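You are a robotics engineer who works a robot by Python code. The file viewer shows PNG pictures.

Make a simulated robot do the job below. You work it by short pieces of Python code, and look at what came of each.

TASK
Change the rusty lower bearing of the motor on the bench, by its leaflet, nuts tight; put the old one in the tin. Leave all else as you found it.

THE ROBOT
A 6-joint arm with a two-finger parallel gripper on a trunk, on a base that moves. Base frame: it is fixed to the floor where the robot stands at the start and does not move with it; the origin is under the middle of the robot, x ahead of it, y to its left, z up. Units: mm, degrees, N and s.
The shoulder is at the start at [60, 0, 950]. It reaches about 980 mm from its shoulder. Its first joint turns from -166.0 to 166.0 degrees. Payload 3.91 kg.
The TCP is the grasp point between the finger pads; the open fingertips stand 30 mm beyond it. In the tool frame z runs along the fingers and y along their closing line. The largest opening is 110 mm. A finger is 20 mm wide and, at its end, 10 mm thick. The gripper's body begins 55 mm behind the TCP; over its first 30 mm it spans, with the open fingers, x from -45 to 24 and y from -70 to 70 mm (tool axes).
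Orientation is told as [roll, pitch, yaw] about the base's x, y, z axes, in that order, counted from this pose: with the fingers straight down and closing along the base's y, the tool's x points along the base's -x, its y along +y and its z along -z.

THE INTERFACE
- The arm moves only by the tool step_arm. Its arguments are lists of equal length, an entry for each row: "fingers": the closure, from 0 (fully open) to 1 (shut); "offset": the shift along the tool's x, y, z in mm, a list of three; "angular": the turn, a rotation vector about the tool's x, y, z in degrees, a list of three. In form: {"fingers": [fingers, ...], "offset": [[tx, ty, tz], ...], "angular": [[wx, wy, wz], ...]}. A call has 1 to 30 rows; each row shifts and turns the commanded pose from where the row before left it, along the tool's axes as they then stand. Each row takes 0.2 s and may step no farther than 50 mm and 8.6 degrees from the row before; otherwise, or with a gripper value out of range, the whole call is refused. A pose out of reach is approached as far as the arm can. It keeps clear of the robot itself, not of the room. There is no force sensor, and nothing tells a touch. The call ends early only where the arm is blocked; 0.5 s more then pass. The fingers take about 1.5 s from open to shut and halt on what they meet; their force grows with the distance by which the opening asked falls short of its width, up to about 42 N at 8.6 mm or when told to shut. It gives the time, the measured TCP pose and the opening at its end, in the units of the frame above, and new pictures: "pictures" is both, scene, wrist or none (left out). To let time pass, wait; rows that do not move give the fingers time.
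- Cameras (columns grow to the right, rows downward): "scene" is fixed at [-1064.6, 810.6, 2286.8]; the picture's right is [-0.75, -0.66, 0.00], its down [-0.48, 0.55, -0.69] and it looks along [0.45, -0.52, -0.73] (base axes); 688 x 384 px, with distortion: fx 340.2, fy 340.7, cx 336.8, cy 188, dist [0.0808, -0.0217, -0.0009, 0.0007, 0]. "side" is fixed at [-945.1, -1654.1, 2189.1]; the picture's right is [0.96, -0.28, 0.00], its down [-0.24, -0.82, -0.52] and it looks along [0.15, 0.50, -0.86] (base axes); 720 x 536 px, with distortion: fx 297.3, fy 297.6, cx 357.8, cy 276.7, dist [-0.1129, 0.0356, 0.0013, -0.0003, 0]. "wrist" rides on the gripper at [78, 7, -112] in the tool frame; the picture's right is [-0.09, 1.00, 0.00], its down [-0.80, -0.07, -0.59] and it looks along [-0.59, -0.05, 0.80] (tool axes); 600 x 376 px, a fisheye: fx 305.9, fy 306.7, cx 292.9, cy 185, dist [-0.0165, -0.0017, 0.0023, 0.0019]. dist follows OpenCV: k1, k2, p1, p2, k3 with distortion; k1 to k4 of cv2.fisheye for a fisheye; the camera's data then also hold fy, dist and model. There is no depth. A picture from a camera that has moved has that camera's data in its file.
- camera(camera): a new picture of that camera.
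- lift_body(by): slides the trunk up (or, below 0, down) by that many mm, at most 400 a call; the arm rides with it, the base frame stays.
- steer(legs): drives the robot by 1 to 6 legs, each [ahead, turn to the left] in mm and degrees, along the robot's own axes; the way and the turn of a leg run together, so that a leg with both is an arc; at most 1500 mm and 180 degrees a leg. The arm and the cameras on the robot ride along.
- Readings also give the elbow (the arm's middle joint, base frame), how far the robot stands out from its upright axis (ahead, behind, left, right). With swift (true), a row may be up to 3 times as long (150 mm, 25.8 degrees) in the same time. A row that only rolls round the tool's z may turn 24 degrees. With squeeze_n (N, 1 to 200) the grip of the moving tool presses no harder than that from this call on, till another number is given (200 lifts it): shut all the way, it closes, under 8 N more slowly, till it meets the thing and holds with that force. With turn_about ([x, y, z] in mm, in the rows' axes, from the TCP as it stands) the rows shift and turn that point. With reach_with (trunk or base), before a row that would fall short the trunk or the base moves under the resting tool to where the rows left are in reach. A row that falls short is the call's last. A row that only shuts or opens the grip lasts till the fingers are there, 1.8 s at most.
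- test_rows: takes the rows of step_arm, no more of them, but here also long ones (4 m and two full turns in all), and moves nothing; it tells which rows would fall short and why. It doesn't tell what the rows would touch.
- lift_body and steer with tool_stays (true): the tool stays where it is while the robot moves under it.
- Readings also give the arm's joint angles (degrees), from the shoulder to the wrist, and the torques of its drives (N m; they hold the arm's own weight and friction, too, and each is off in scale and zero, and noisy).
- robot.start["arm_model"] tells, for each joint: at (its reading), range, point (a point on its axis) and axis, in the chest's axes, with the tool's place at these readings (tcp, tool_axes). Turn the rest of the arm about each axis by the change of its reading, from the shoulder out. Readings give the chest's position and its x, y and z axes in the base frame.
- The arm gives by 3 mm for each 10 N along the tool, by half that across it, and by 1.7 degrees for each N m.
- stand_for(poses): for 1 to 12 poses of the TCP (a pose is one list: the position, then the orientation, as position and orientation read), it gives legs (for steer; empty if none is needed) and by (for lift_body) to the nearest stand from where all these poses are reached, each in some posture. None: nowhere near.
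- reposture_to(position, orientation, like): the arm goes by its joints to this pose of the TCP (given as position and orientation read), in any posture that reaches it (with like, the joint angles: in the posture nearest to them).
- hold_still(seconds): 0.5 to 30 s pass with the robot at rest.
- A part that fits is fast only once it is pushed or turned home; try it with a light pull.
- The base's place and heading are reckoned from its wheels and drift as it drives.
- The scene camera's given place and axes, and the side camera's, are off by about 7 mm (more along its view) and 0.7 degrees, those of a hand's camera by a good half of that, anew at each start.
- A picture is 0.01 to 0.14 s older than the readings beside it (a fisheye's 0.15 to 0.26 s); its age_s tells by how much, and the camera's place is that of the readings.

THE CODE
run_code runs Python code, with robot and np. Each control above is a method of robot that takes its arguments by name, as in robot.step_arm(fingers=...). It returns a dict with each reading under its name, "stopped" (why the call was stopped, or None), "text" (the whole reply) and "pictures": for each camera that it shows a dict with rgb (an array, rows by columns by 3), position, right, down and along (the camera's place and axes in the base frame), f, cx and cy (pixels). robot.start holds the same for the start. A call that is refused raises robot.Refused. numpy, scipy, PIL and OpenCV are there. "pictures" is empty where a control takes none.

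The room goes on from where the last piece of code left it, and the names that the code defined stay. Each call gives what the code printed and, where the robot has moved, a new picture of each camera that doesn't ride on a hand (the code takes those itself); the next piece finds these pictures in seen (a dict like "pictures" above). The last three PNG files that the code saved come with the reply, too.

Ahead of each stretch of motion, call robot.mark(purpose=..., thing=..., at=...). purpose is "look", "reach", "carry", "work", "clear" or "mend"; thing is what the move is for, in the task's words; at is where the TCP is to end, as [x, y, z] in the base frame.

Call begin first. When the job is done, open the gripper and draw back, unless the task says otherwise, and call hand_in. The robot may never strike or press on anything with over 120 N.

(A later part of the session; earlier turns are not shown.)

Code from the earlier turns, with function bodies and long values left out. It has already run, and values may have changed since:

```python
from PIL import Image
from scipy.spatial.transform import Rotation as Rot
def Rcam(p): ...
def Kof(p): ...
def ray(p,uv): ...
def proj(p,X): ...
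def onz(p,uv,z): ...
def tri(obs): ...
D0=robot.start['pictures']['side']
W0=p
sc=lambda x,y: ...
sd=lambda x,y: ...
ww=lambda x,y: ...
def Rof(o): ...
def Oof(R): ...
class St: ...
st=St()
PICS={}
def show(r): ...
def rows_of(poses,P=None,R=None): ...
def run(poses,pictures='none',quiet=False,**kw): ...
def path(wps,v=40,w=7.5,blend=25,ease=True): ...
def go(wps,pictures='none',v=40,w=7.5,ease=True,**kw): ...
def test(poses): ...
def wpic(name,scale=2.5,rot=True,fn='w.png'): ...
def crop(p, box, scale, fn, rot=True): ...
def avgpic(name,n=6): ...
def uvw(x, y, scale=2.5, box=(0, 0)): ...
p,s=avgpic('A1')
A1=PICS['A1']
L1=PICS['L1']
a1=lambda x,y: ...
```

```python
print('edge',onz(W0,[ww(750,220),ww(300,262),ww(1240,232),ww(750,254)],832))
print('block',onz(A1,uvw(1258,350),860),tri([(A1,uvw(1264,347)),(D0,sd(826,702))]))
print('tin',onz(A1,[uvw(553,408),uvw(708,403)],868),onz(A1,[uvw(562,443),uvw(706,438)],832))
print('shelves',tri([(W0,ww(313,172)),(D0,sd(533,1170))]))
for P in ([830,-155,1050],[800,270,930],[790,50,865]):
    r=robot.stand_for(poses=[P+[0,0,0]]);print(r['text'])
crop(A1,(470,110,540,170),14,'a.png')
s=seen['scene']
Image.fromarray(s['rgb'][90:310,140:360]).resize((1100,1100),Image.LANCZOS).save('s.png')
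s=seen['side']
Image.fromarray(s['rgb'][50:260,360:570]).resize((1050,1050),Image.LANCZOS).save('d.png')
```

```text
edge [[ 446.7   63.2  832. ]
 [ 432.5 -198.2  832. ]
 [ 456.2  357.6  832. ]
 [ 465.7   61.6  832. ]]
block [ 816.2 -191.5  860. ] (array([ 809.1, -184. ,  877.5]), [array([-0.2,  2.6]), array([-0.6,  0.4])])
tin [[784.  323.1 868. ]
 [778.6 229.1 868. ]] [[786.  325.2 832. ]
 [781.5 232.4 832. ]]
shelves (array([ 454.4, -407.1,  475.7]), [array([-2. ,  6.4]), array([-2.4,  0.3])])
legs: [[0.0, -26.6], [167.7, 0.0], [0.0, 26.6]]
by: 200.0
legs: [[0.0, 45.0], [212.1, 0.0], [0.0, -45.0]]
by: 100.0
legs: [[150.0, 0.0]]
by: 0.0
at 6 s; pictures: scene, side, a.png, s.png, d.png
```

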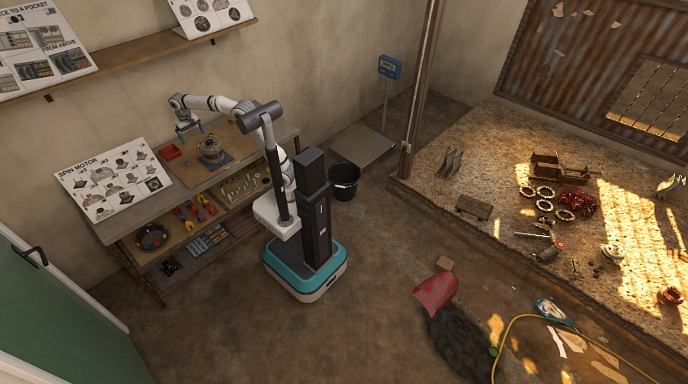

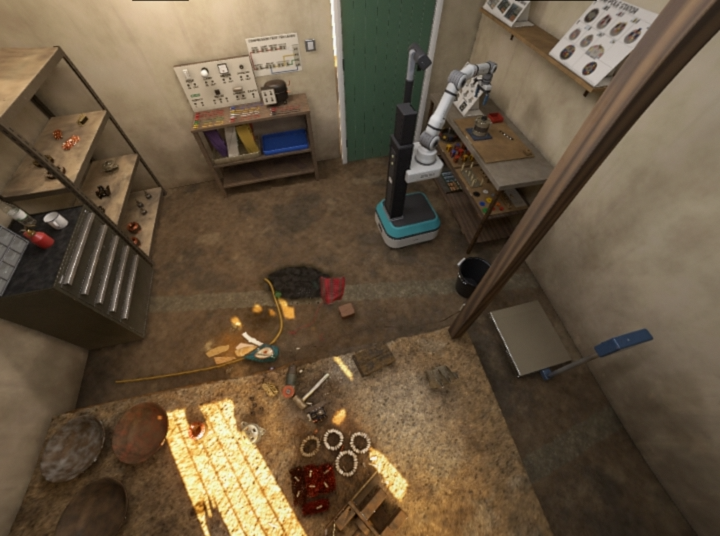

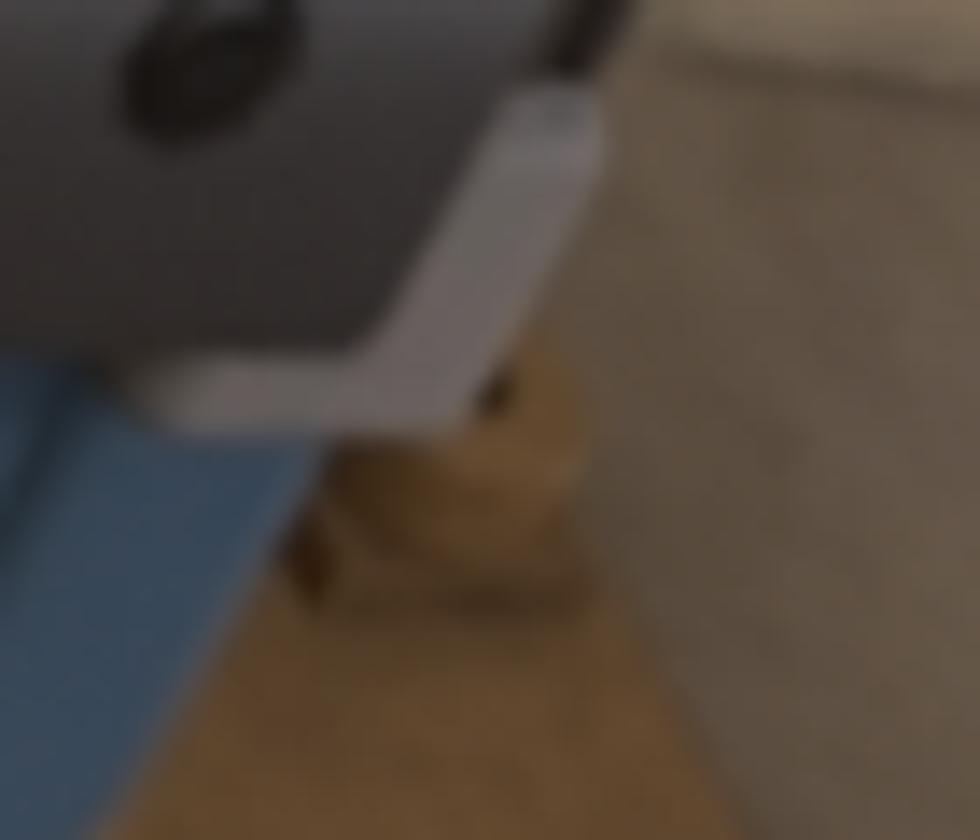

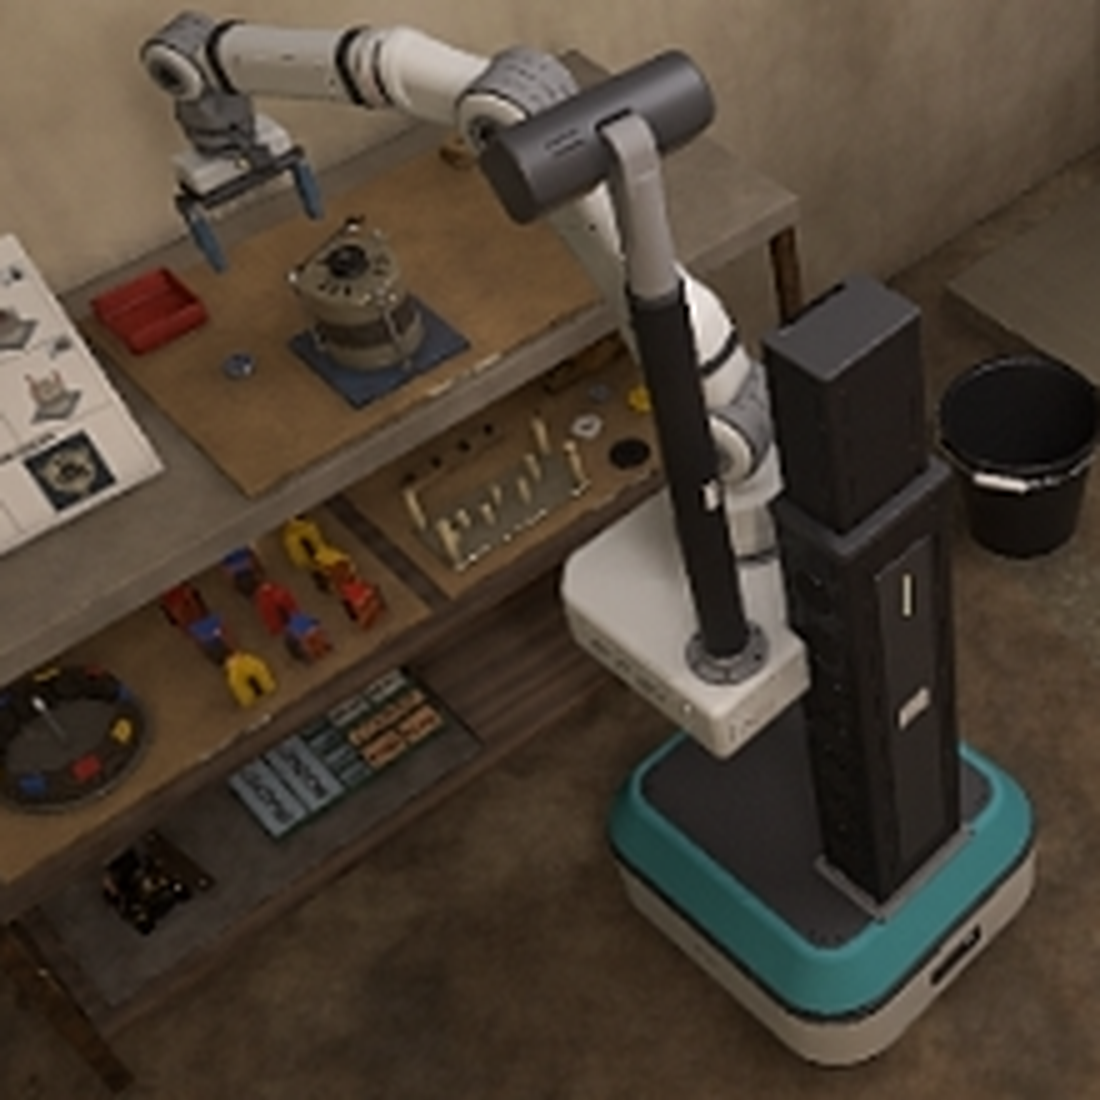

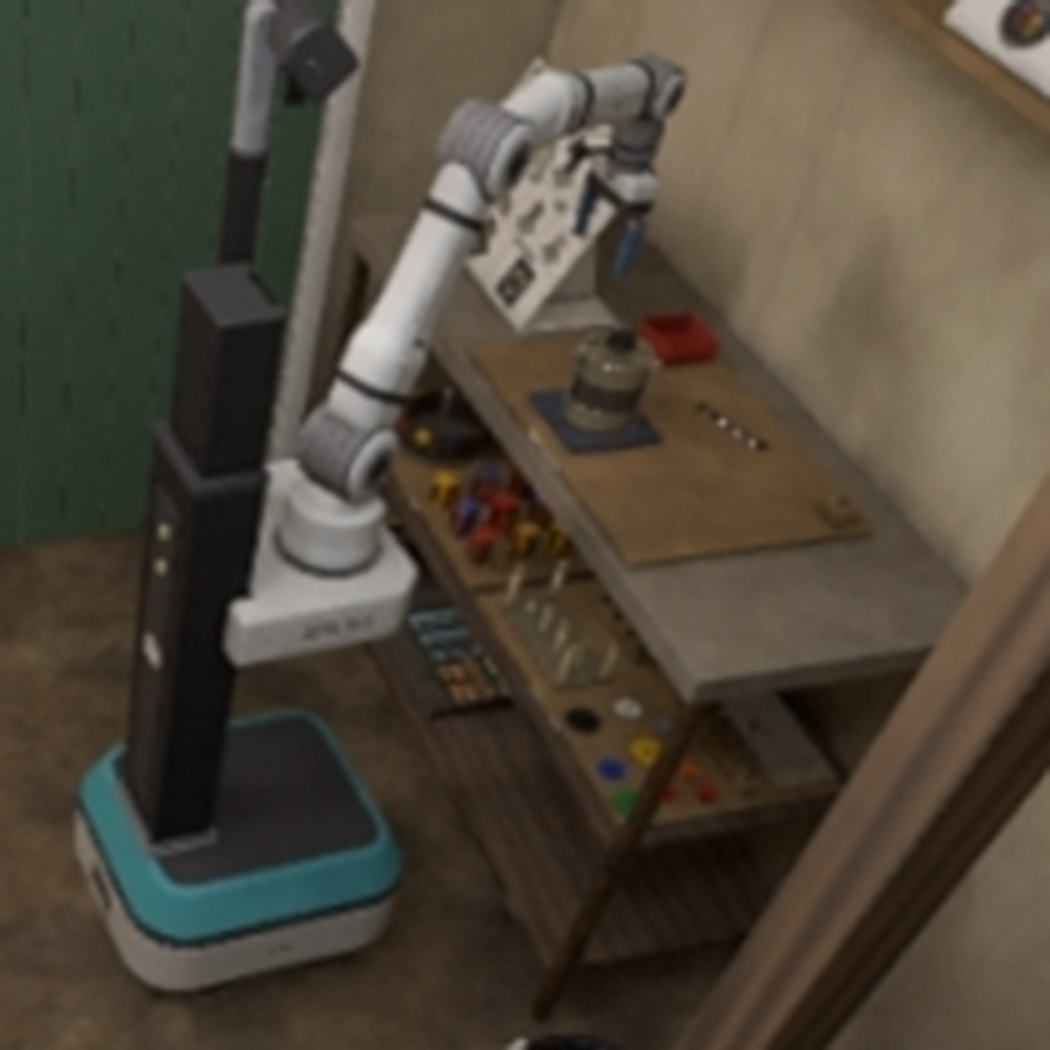

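```python
robot.mark(purpose='reach',thing='motor',at=[555,215,1095])
r=robot.steer(legs=[[125,0]],tool_stays=True); st.last=r
print(r['text'])
p,s=avgpic('A2')
crop(p,(230,130,520,376),4.5,'a.png')
```

```text
clock: 9.3
position: [556.4, 214.8, 1092.6]
orientation: [0.0, 0.3, 0.1]
opening: 110.1
joint angles: [-30.1, 3.2, 0.0, 100.2, 0.2, 76.9, 29.9]
joint torques: [0.54, -14.08, -0.3, -9.72, 0.14, 0.15, 0.01]
elbow: [237.7, 32.2, 1348.5]
trunk travel left (down, up): [-375.0, 235.0]
robot x, y, heading: [125.5, 2.3, -0.1]
stands out: [485.0, 260.0, 285.0, 263.0]
chest position: [124.5, 0.5, 949.9]
chest axes: [[1.0, 0.0, -0.0004], [0.0, 1.0, 0.0], [0.0004, 0.0, 1.0]]
at 9 s; pictures: scene, side, a.png
```

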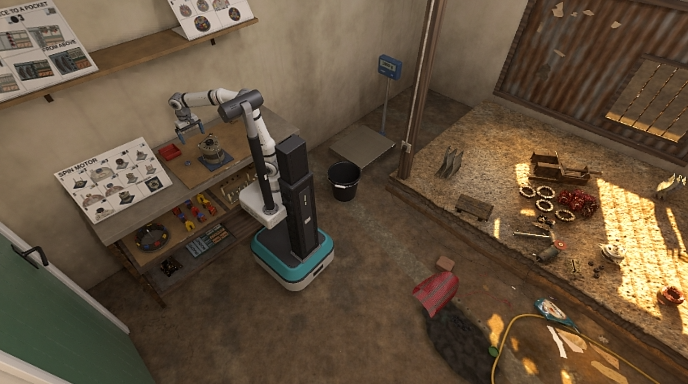

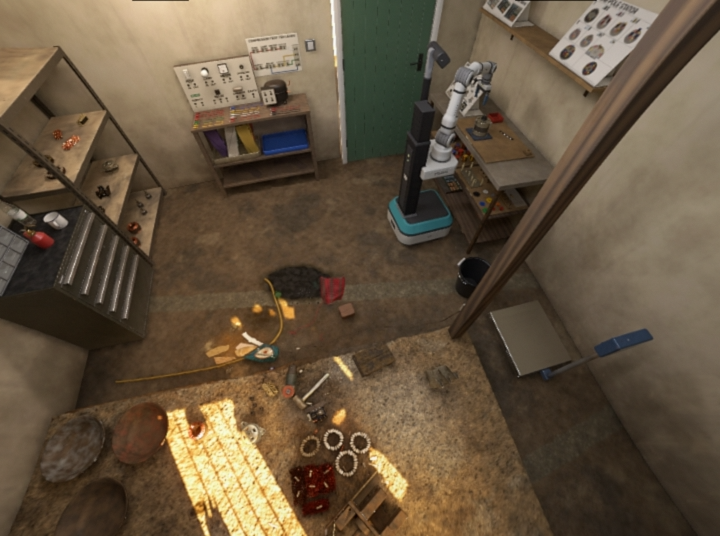

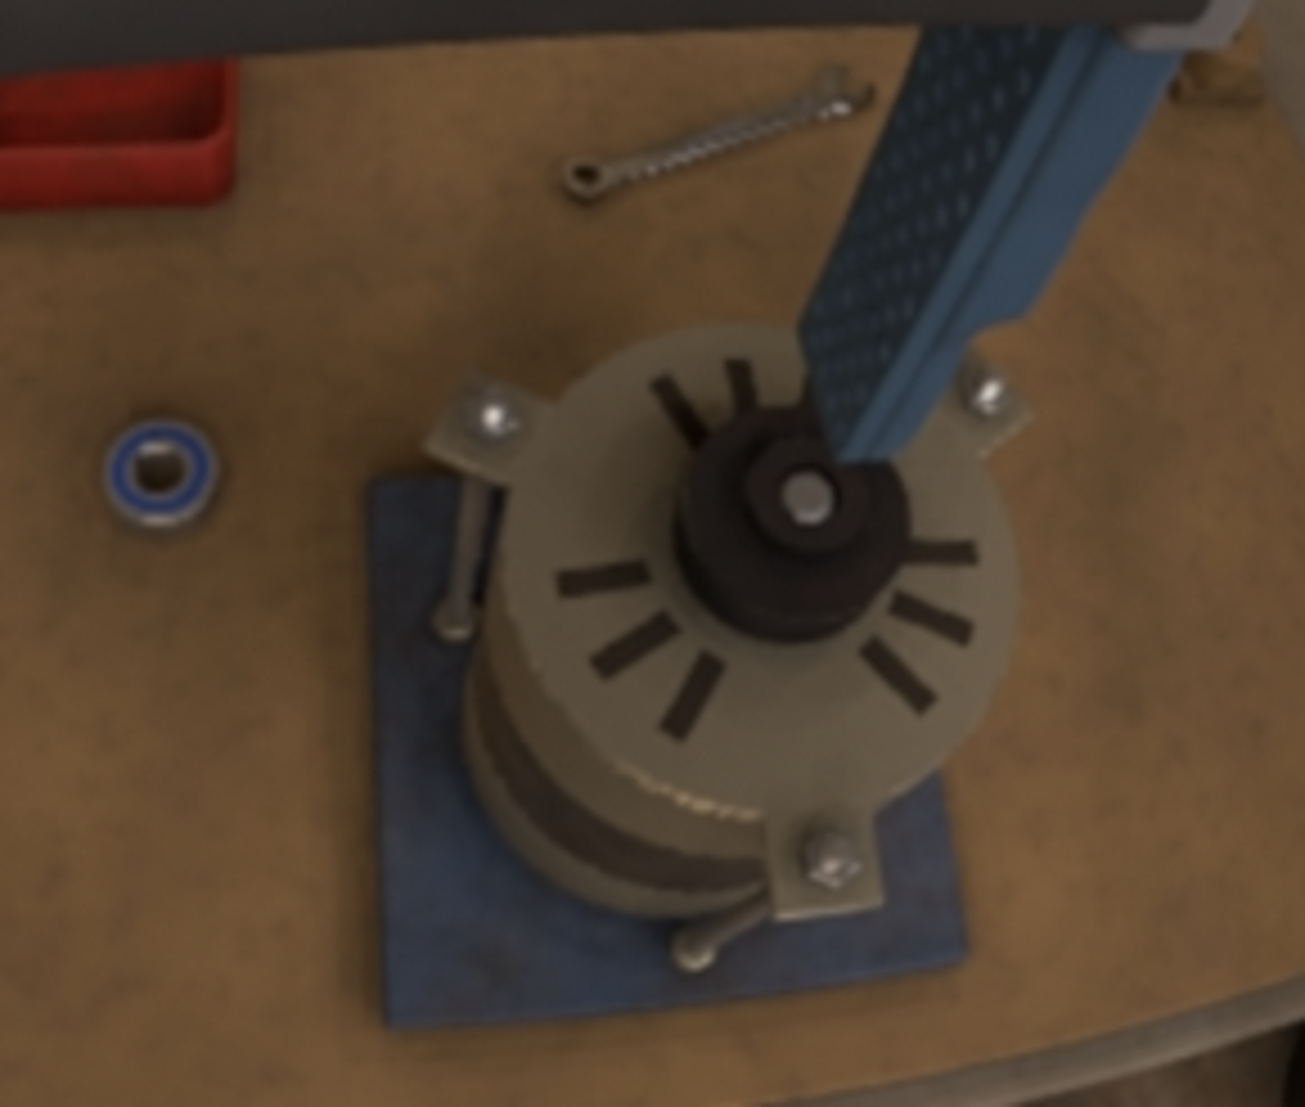

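```python
def sync():
    st.P=np.array(st.last['position'],float); st.R=Rof(st.last['orientation'])
sync()
robot.mark(purpose='reach',thing='pulley',at=[583,120,1035])
r=go([([578,135,1075],[0,0,0],0),([583,120,1035],[0,0,0],0)],v=30)
p,s=avgpic('A3')
crop(p,(0,0,600,376),2.5,'w.png')
crop(p,(170,130,470,376),4.5,'a.png')
```

```text
t 10.8 pos [580.8, 119.7, 1035.2] ori [-0.2, 0.1, 0.1] open 110.1 stopped None
  cmd [ 583.  120. 1035.] [0. 0. 0.]  q [-16.8, 3.0, 0.0, 109.5, 0.0, 67.6, 16.7]  tq [0.18, -13.51, -0.04, -9.04, -0.06, -0.01, 0.09] chest [124.0, 0.5, 950.0]
at 11 s; pictures: scene, side, w.png, a.png
```

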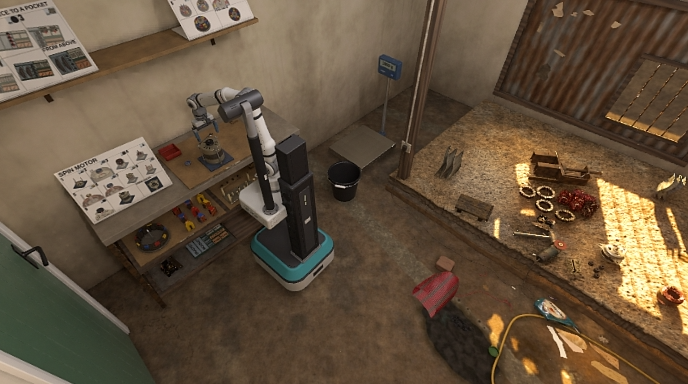

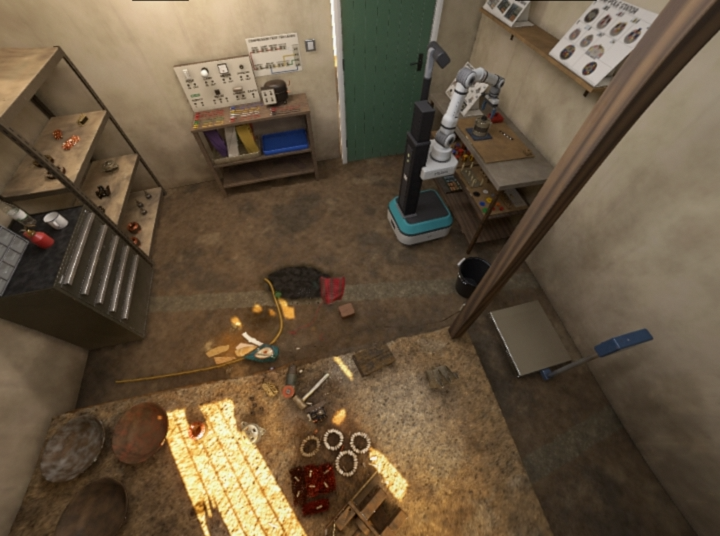

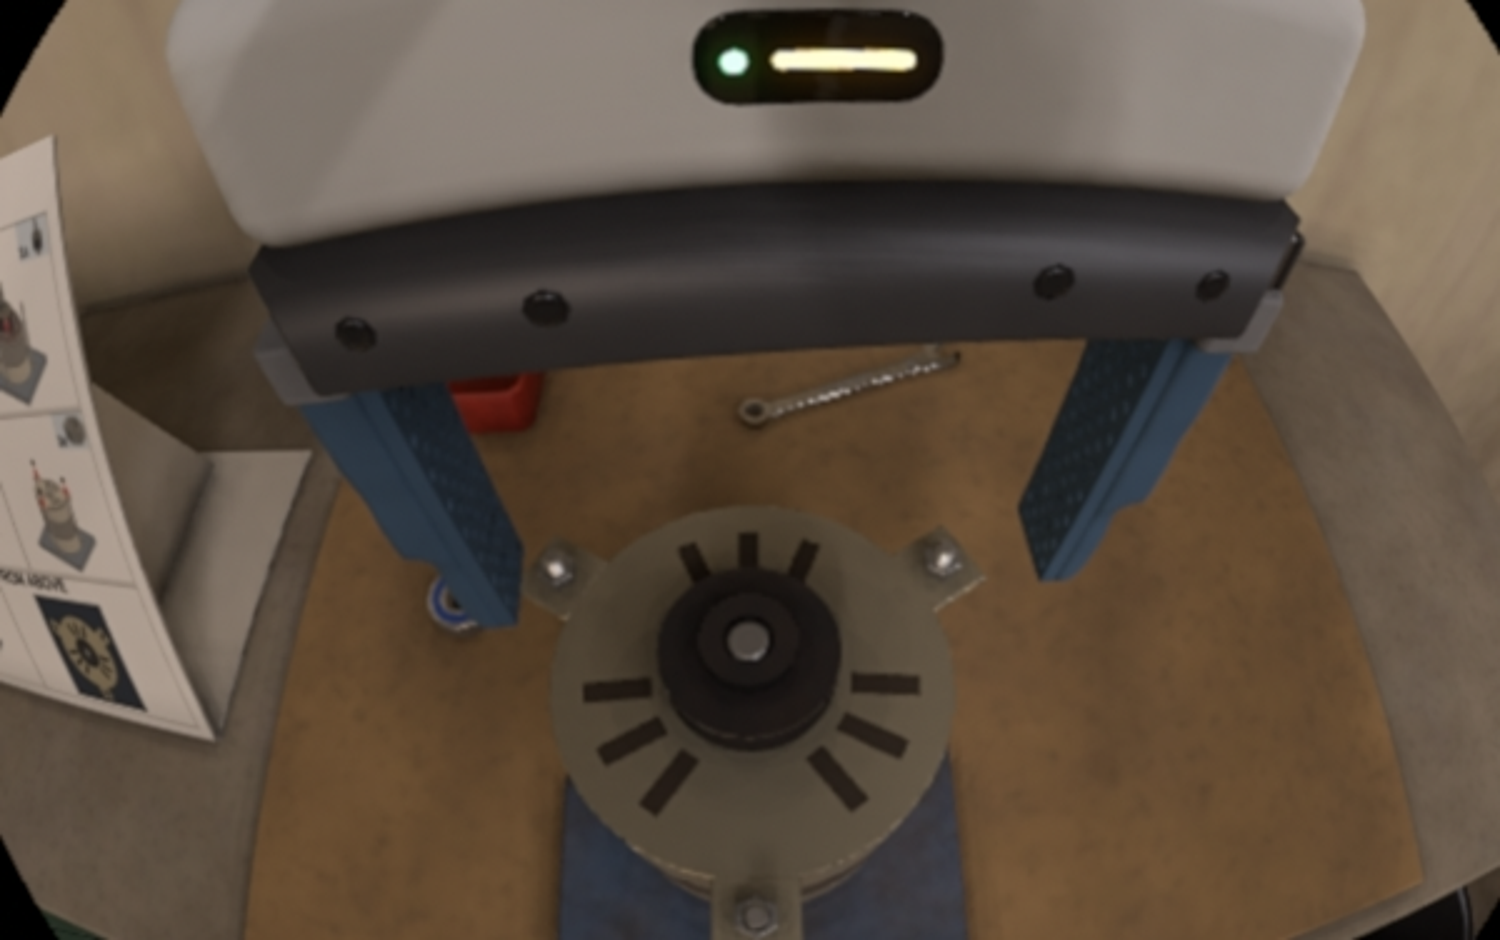

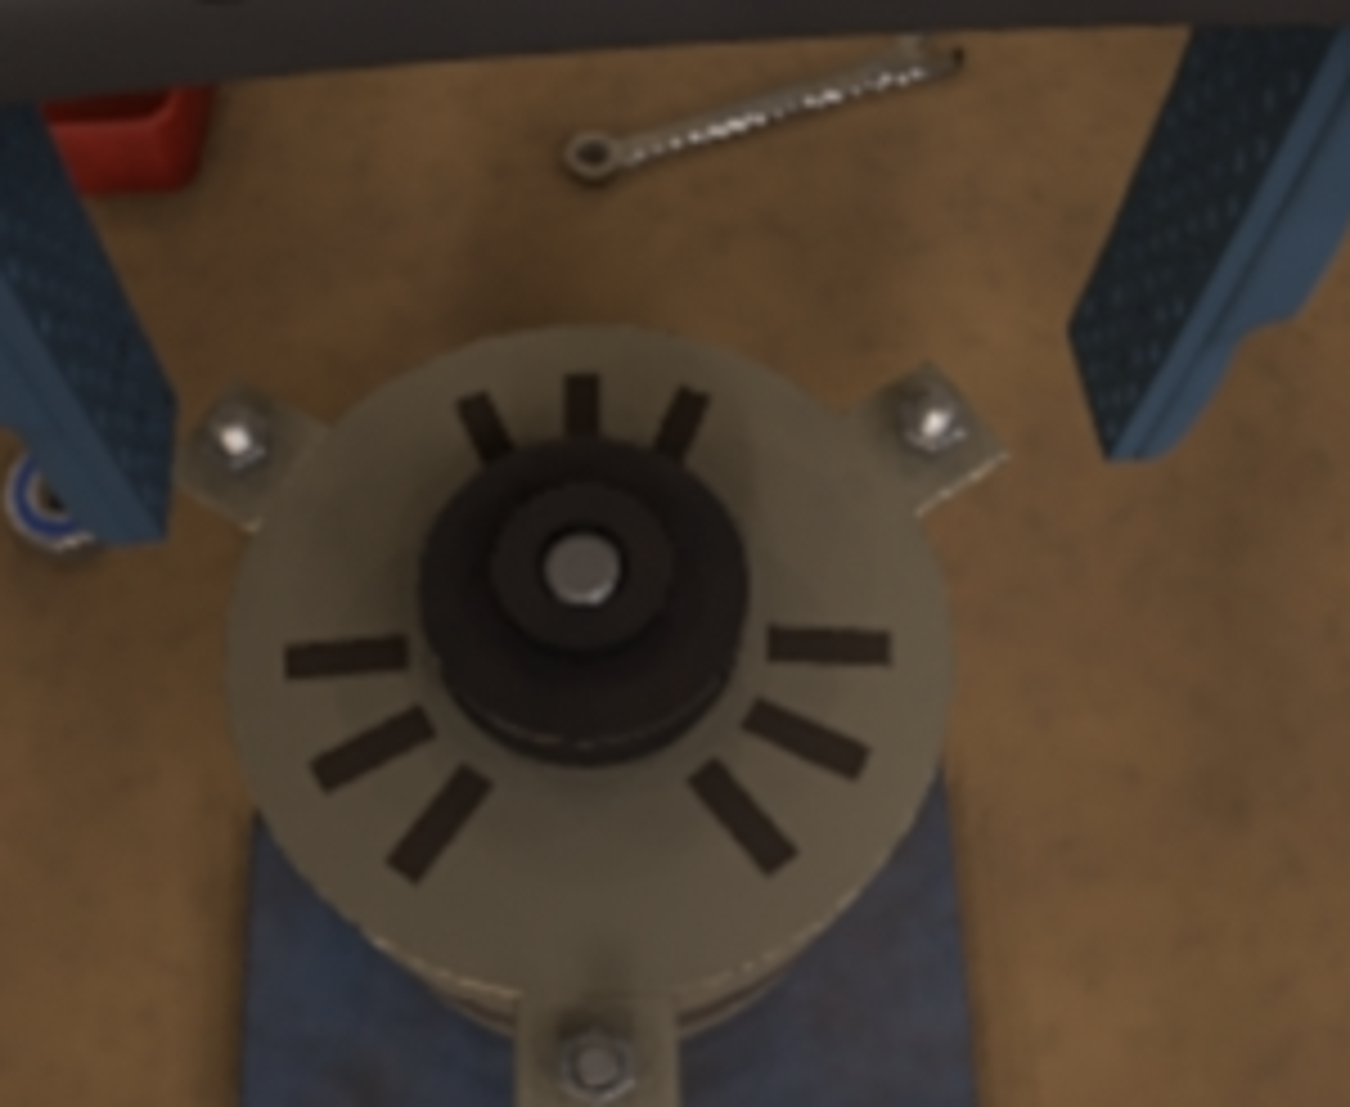

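```python
from PIL import ImageDraw
A2=PICS['A2'];A3=PICS['A3']
def mount(p):
    R=Rof(p['ori']); return R.T@(p['position']-p['tcp']), Rcam(p)@R
np.set_printoptions(precision=4)
for k in('L1','A1','A2','A3'):
    print(mount(PICS[k]))
np.set_printoptions(precision=2)
def view(p,box,scale,fn,pts=None,lines=None,gamma=1.0,grid=0,ret=False):
    a=p['rgb'].astype(float)/255
    if gamma!=1: a=a**gamma
    im=Image.fromarray((a*255).round().astype(np.uint8)).rotate(180).crop(box)
    im=im.resize((int(round(im.width*scale)),int(round(im.height*scale))),Image.BICUBIC); d=ImageDraw.Draw(im)
    def tp(X):
        uv=proj(p,X).reshape(-1,2); return np.c_[(599-uv[:,0]-box[0]+.5)*scale-.5,(375-uv[:,1]-box[1]+.5)*scale-.5]
    if pts is not None:
        for x,y in tp(pts): d.line([x-4,y,x+4,y],fill=(0,255,0)); d.line([x,y-4,x,y+4],fill=(0,255,0))
    for L in (lines or []):
        d.line([tuple(q) for q in tp(L)],fill=(0,255,0))
    if ret: return im
    im.save(fn)
T=lambda p,X: p['tcp']+np.array(X,float)@Rof(p['ori']).T
def fl(p,o):
    Ls=[]
    for s in(1,-1):
        Ls.append(T(p,[[10,s*o/2,-40],[10,s*o/2,30],[-10,s*o/2,30],[-10,s*o/2,-40]]))
        Ls.append(T(p,[[10,s*o/2,30],[10,s*(o/2+10),30],[10,s*(o/2+10),10]]))
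    return Ls
view(A3,(110,140,240,270),8,'a.png',lines=fl(A3,110),gamma=.7)
view(A3,(385,120,515,250),8,'b.png',lines=fl(A3,110),gamma=.7)
a3=lambda x,y:uvw(x,y,4.5,(170,130))
for n,u2,u3 in [('shaft',(806,496),(581,568)),('nutF',(831,856),(596,1066)),('nutL',(490,413),(234,437)),('nutR',(986,391),(934,420)),('s1',(558,585),(286,663)),('s2',(598,670),(318,780)),('s3',(672,735),(401,873)),('s4',(927,706),(785,862)),('s5',(968,636),(863,766)),('s6',(975,553),(890,647)),('s7',(737,361),(582,375)),('s8',(660,378),(471,396)),('ring',(586,176),(592,154))]:
    print(n,tri([(A2,a1(*u2)),(A3,a3(*u3))]))
```

```text
(array([  76.4422,    4.941 , -111.1355]), array([[-0.0875,  0.9962, -0.0029],
       [-0.8012, -0.0721, -0.594 ],
       [-0.592 , -0.0496,  0.8044]]))
(array([  76.2767,    5.5271, -111.6927]), array([[-0.0873,  0.9961,  0.0017],
       [-0.8015, -0.0693, -0.5939],
       [-0.5915, -0.0532,  0.8045]]))
(array([  77.475 ,    7.5342, -112.0959]), array([[-0.0883,  0.996 , -0.0007],
       [-0.8011, -0.0715, -0.5943],
       [-0.5919, -0.052 ,  0.8043]]))
(array([  75.6829,    6.7416, -111.7923]), array([[-0.0869,  0.9961, -0.0017],
       [-0.7995, -0.0708, -0.5964],
       [-0.5942, -0.0504,  0.8027]]))
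shaft (array([583.55, 124.27, 976.67]), [array([-0.1, -1.6]), array([0.1, 2.3])])
nutF (array([517.55, 127.92, 957.2 ]), [array([-0.3, -1. ]), array([0.4, 1.5])])
nutL (array([620.24, 179.29, 955.43]), [array([-0. , -1.7]), array([-0. ,  2.1])])
nutR (array([612.9 ,  64.63, 956.76]), [array([ 0. , -1.2]), array([-0. ,  1.7])])
s1 (array([581.84, 170.26, 951.11]), [array([-0.2, -1.6]), array([0.1, 2. ])])
s2 (array([562.75, 165.19, 951.48]), [array([-0.2, -1.6]), array([0.2, 2.1])])
s3 (array([547.58, 153.11, 952.41]), [array([-0.2, -1.2]), array([0.2, 1.6])])
s4 (array([544.77,  98.9 , 952.55]), [array([-0.2, -1. ]), array([0.3, 1.4])])
s5 (array([557.79,  85.67, 953.01]), [array([-0.2, -1.1]), array([0.3, 1.6])])
s6 (array([575.93,  78.5 , 953.24]), [array([-0.1, -1.1]), array([0.2, 1.6])])
s7 (array([630.21, 121.03, 951.56]), [array([ 0. , -1.4]), array([-0.1,  1.8])])
s8 (array([627.48, 139.86, 951.78]), [array([ 0. , -1.5]), array([-0.1,  1.9])])
ring (array([785.32, 108.8 , 830.82]), [array([ 0.1, -0.7]), array([-0.1,  0.8])])
at 11 s; pictures: a.png, b.png
```

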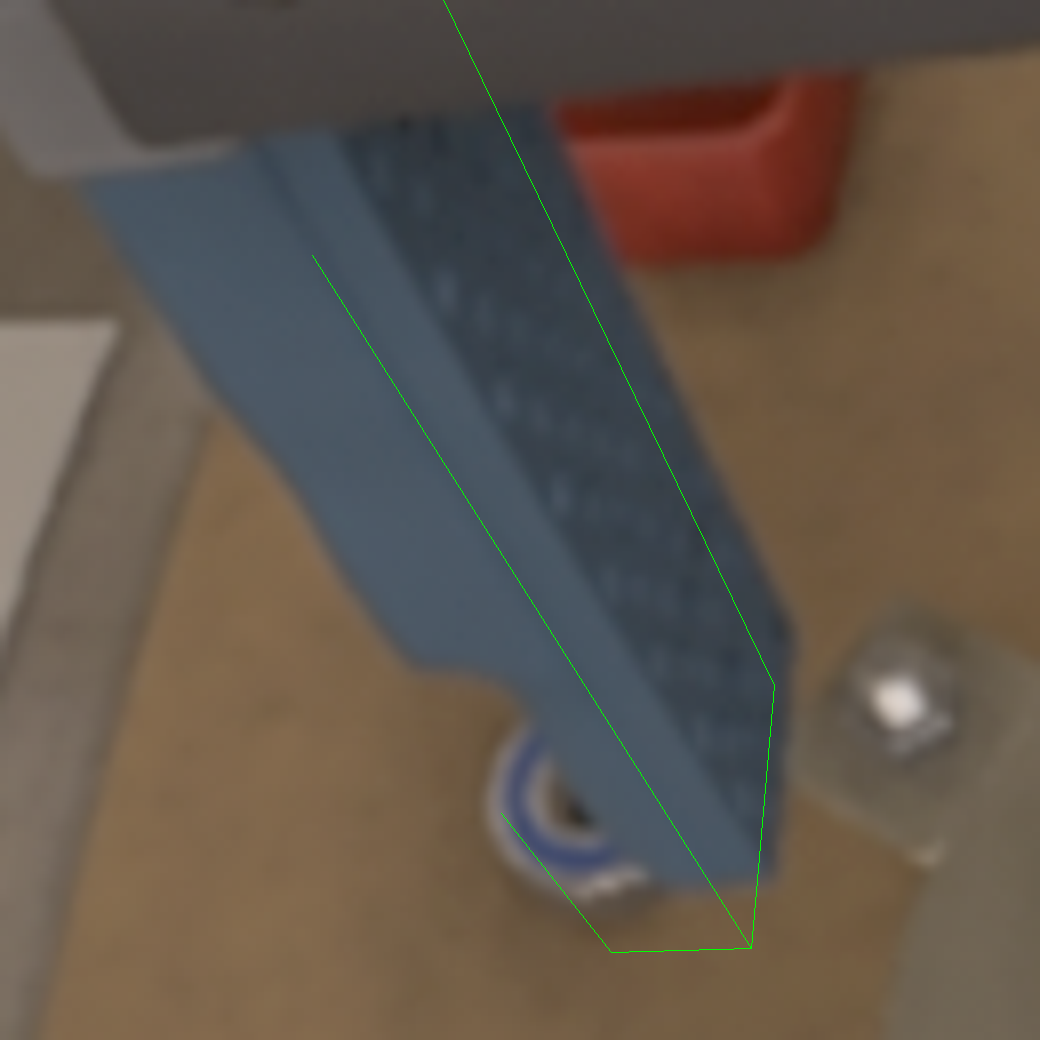

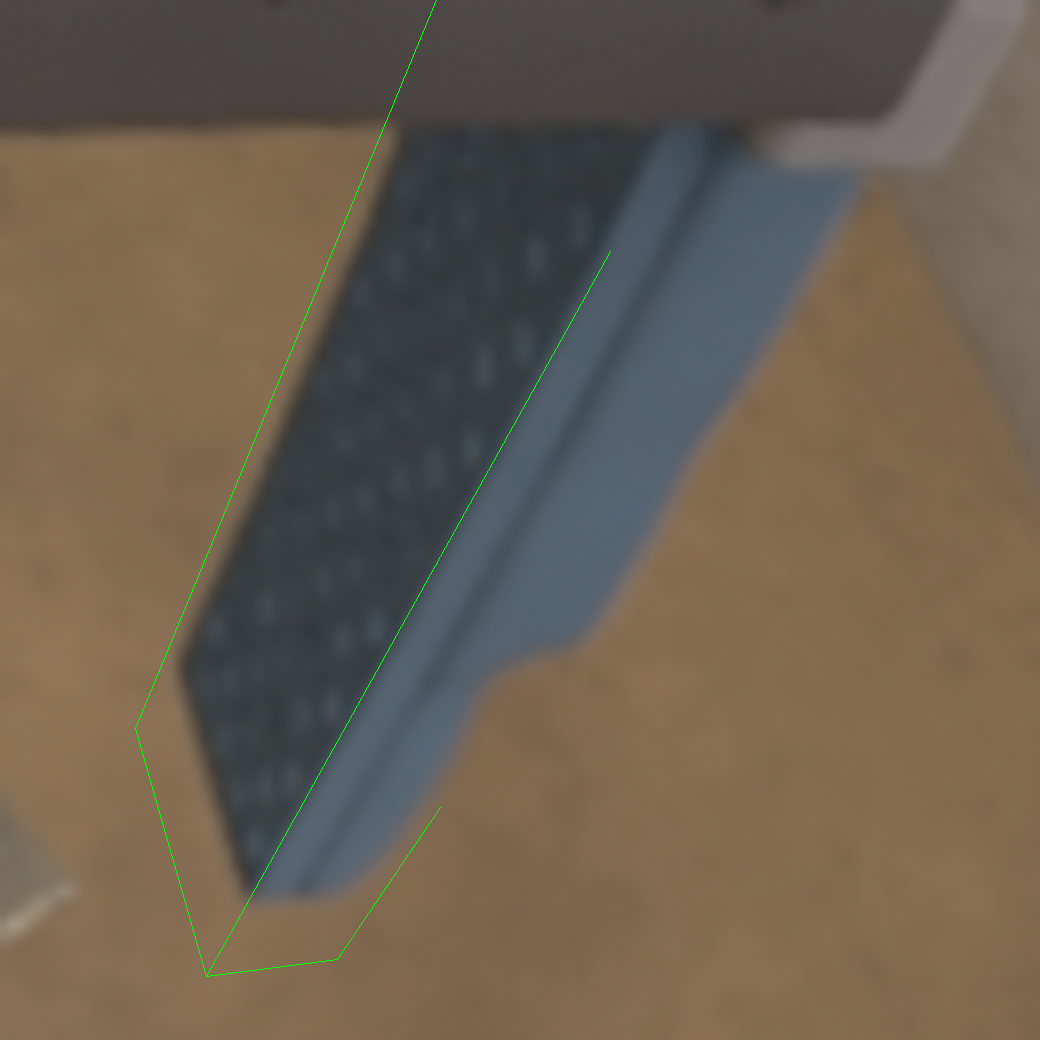

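```python
from scipy.optimize import least_squares
from scipy.ndimage import map_coordinates, gaussian_filter
def campose(p,pos,Rc):
    q=dict(p); q['position']=np.array(pos,float); q['right'],q['down'],q['along']=Rc; return q
def seg(a,b,n=10,m=0.1): 
    t=np.linspace(m,1-m,n)[:,None]; return np.array(a,float)*(1-t)+np.array(b,float)*t
def circ(c,r,a0=0,a1=360,n=48):
    a=np.radians(np.linspace(a0,a1,n)); return np.array(c,float)+np.c_[r*np.cos(a),r*np.sin(a),0*a]
def findedges(p,curves,search=2.5,minc=3,pol=None):
    img=p.get('_f')
    if img is None: img=p['_f']=gaussian_filter(p['rgb'].astype(float),(0.5,0.5,0))
    out=[]; s=np.arange(-search,search+1e-6,0.1)
    for ci,C in enumerate(curves):
        uv=proj(p,C); t=np.gradient(uv,axis=0); t/=np.linalg.norm(t,axis=1)[:,None]; n=np.c_[-t[:,1],t[:,0]]
        def samp(off):
            q=uv[:,None,:]+n[:,None,:]*(s+off)[None,:,None]
            return np.stack([map_coordinates(img[...,c],[q[...,1],q[...,0]],order=3,mode='nearest') for c in range(3)],-1)
        d=samp(.5)-samp(-.5)
        g=np.linalg.norm(d,axis=-1) if (pol is None or pol[ci]==0) else pol[ci]*d.sum(-1)/1.732
        k=g.argmax(1); gm=g.max(1); ok=(k>0)&(k<len(s)-1)&(gm>minc)&(uv[:,0]>2)&(uv[:,0]<597)&(uv[:,1]>2)&(uv[:,1]<373)
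        out.append((uv+n*s[k][:,None],n,ok))
    return out
def eres(p,curves,E): return np.concatenate([(((proj(p,C)-m)*n).sum(1))[ok] for C,(m,n,ok) in zip(curves,E)])
Mp0=np.array([77.,6.6,-111.7]); MR0=Rot.from_matrix(np.array([mount(PICS[k])[1] for k in('L1','A1','A2','A3')])).mean().as_matrix()
def toolcam(p,x): return campose(p,Mp0+x[:3],MR0@Rot.from_rotvec(x[3:6],degrees=True).as_matrix())
def fcurves(o,w=10,z=30):
    C=[]
    for s in(1,-1):
        y=s*o/2
        C+=[seg([-w,y,-25],[-w,y,z],20,.05),seg([-w,y,z],[w,y,z],10,.15),seg([w,y,-40],[w,y,z],20,.05),seg([w,y,z],[w,y+s*6,z],5,.2)]
    return C
# start from hand-read corners
cu=[uvw(796,635,8,(110,140)),uvw(776,882,8,(110,140)),uvw(177,665,8,(385,120)),uvw(246,903,8,(385,120))]
cX=[[-10,55,30],[10,55,30],[-10,-55,30],[10,-55,30]]
f=least_squares(lambda x:np.r_[(proj(toolcam(A3,x),cX)-cu).ravel()/.5,x[:3]/4,x[3:]/.4],np.zeros(6)); print(f.x,f.fun); xm=f.x
for it in range(3):
    C=fcurves(110.0); Es=[findedges(toolcam(q,xm),C,search=1.5) for q in(A3,A2,L1)]
    f=least_squares(lambda x:np.r_[np.concatenate([eres(toolcam(q,x),C,E) for q,E in zip((A3,A2,L1),Es)])/.3,x[:3]/4,x[3:]/.4],xm,loss='soft_l1'); xm=f.x; print(xm,np.std(f.fun)*.3,len(f.fun))
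q=toolcam(A3,xm)
for c,e in zip(C,Es[0]): print(eres(q,[c],[e]).mean(),end=' ')
view(q,(110,140,240,270),8,'a.png',lines=C,gamma=.7);view(q,(385,120,515,250),8,'b.png',lines=C,gamma=.7)
```

```text
[ 1.43  2.29  3.67  0.28  0.17 -0.1 ] [-0.59  2.26  0.02 -1.9   1.18  0.9  -0.52 -1.19  0.36  0.57  0.92  0.71  0.44 -0.26]
[ 1.07  2.17  3.57  0.23 -0.04  0.  ] 0.5426847501069154 314
[ 1.05  2.19  3.55  0.23 -0.05 -0.01] 0.544799318402003 313
[ 1.05  2.18  3.56  0.23 -0.05 -0.01] 0.5431176858025272 313
-0.7679973720939113 0.23814401786678663 0.1773001378634375 -0.1264430505750503 0.6700235955386911 -0.11288315303375684 -0.41926600341240866 0.3767302824884796
at 11 s; pictures: a.png, b.png
```

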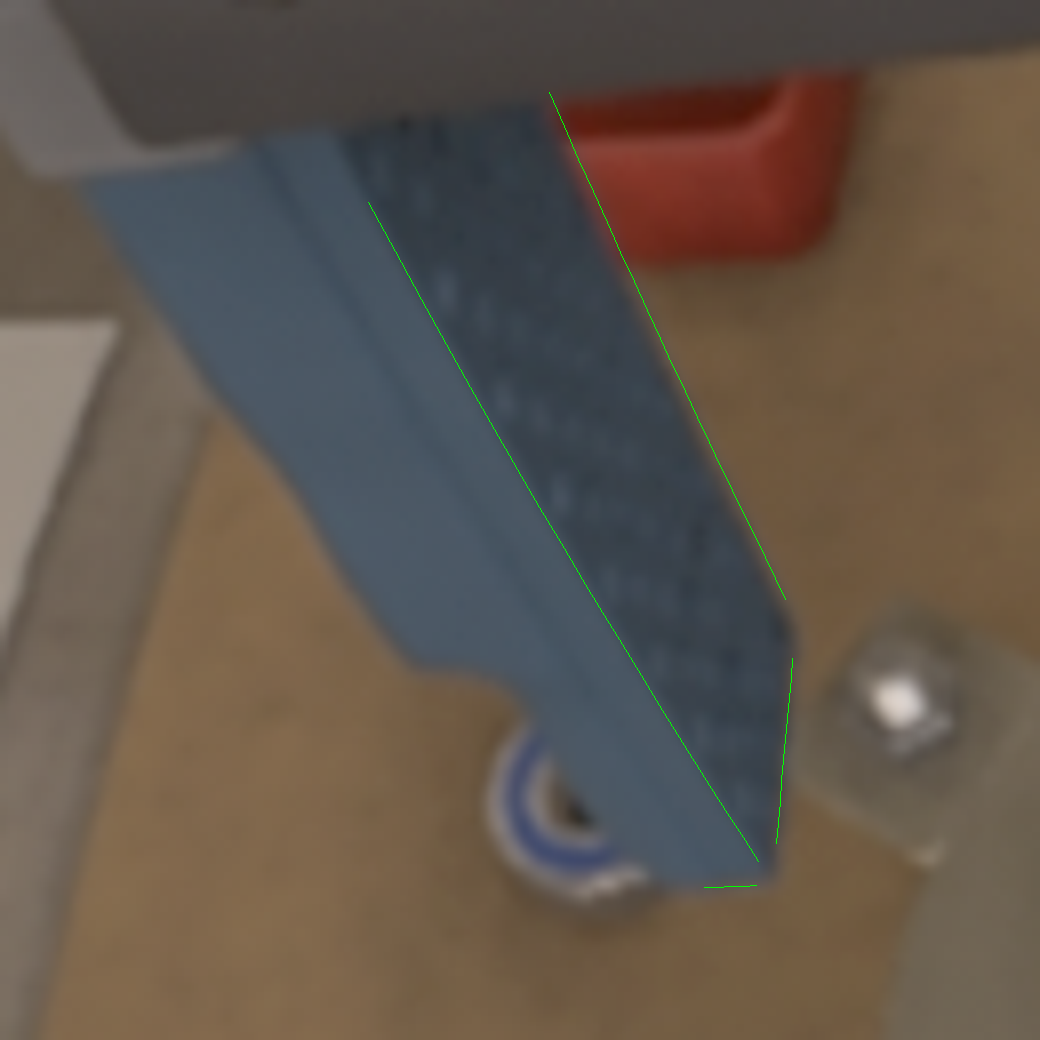

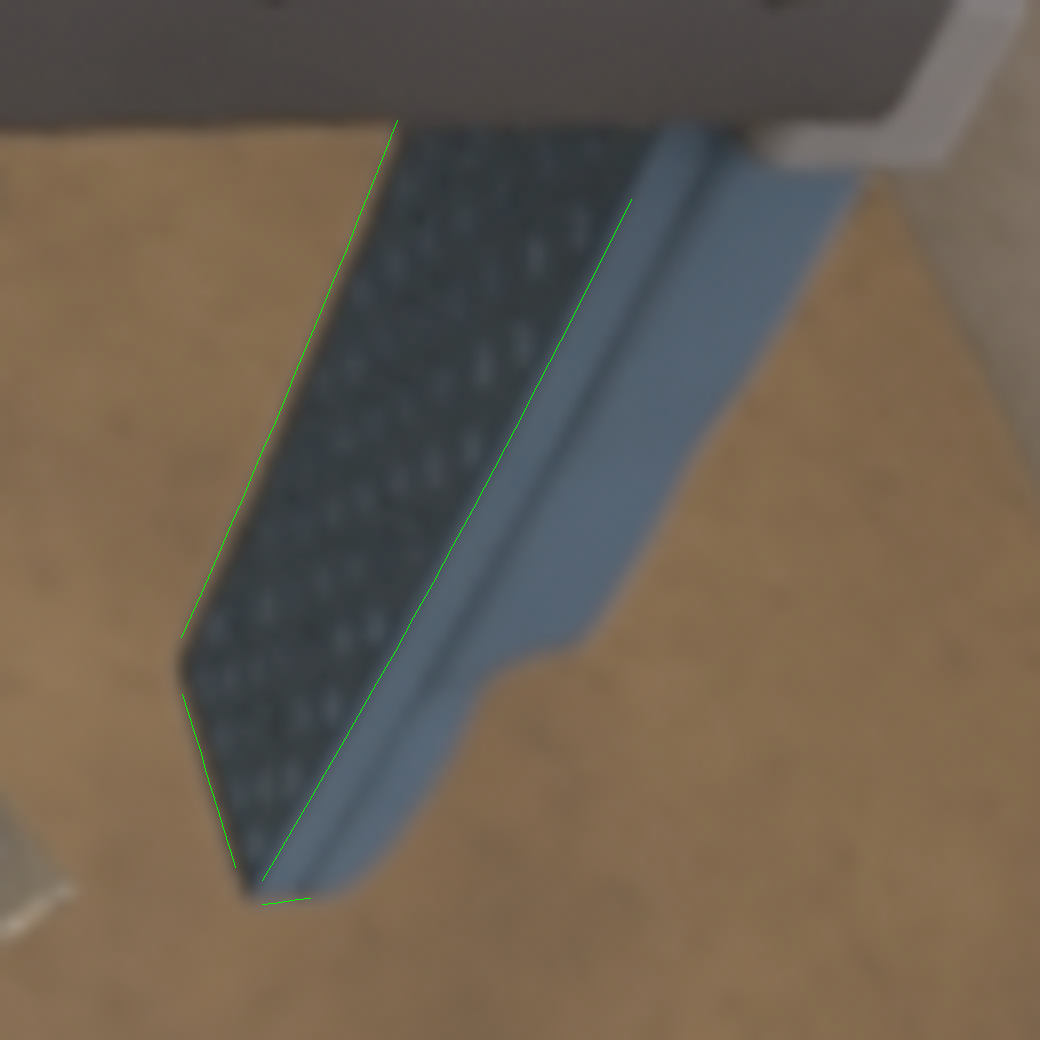

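```python
W0['tcp']=np.array(robot.start['position']);W0['ori']=np.array(robot.start['orientation'])
def tool_from_cam(p):
    R=Rcam(p).T@MR0; U,_,Vt=np.linalg.svd(R); R=U@Vt
    return p['position']-R@Mp0,R
def prior(p):
    P1,R1=tool_from_cam(p); R2=Rof(p['ori'])
    return (P1+p['tcp'])/2,Rot.from_matrix([R1,R2]).mean().as_matrix()
def wcam(p,P,R,x=None):
    x=xm if x is None else x
    return campose(p,P+R@(Mp0+x[:3]),MR0@Rot.from_rotvec(x[3:6],degrees=True).as_matrix()@R.T)
def dpose(P,R,d): return P+d[:3],Rot.from_rotvec(d[3:6],degrees=True).as_matrix()@R
def Rz(a): return Rot.from_euler('z',a,degrees=True).as_matrix()
def slotcurves(m,which=range(9)):
    cx,cy,z,th,r0,r1,w,dl=m[:8]; C=[]
    for k in which:
        a=th+120*(k//3)+dl*(k%3-1); R=Rz(a); c=np.array([cx,cy,z])
        q=[c+R@v for v in([r0,-w/2,0],[r1,-w/2,0],[r1,w/2,0],[r0,w/2,0])]
        C+=[seg(q[0],q[1],8,.15),seg(q[1],q[2],3,.35),seg(q[2],q[3],8,.15),seg(q[3],q[0],3,.35)]
    return C
def platecurves(pl):
    cx,cy,z,th,a,b=pl; R=Rz(th);c=np.array([cx,cy,z])
    q=[c+R@v for v in([-a,-b,0],[-a,b,0],[a,b,0],[a,-b,0])]
    return [seg(q[i],q[(i+1)%4],30,.03) for i in range(4)]
for k in('W0','L1','A1','A2','A3'):
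    p=PICS[k];P1,R1=tool_from_cam(p);print(k,P1,Oof(R1),p['tcp'],p['ori'])
cams={k:wcam(PICS[k],*prior(PICS[k])) for k in('W0','L1','A1','A2','A3')}
for n,u2,u3 in [('shaft',(806,496),(581,568)),('s1',(558,585),(286,663)),('s6',(975,553),(890,647)),('s7',(737,361),(582,375))]:
    print(n,tri([(cams['A2'],a1(*u2)),(cams['A3'],a3(*u3))]))
m=np.array([582,126,948,-3.5,28.5,47,5,24.]);pl=np.array([582,126,838,-3.5,80,78.])
view(cams['A3'],(170,130,470,376),4,'a.png',lines=slotcurves(m)+platecurves(pl),gamma=.7)
view(cams['A2'],(230,130,520,376),4,'b.png',lines=slotcurves(m)+platecurves(pl),gamma=.7)
```

```text
W0 [ 398.8    59.01 1098.51] [-0.05 -0.01 -0.07] [ 398.7   60.  1099.5] [ 0.  -0.1  0. ]
L1 [ 545.87  584.98 1076.9 ] [ -0.18 -36.67   0.1 ] [ 545.1  586.4 1077.1] [ -0.3 -36.7   0.1]
A1 [ 554.1   214.26 1092.82] [-0.04  0.36  0.11] [ 553.5  215.6 1092.9] [0.1 0.3 0.1]
A2 [ 555.86  215.64 1092.96] [-0.01  0.33  0.05] [ 556.4  214.8 1092.6] [0.  0.3 0.1]
A3 [ 582.37  119.96 1035.45] [-0.16 -0.03  0.14] [ 580.8  119.7 1035.2] [-0.2  0.1  0.1]
shaft (array([582.05, 127.05, 972.69]), [array([-0.3, -2.1]), array([0.3, 2.9])])
s1 (array([580.12, 173.14, 947.79]), [array([-0.3, -2. ]), array([0.3, 2.6])])
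s6 (array([574.4 ,  81.34, 949.06]), [array([-0.3, -1.6]), array([0.4, 2.2])])
s7 (array([628.87, 123.84, 947.21]), [array([-0. , -1.7]), array([0. , 2.3])])
at 11 s; pictures: a.png, b.png
```

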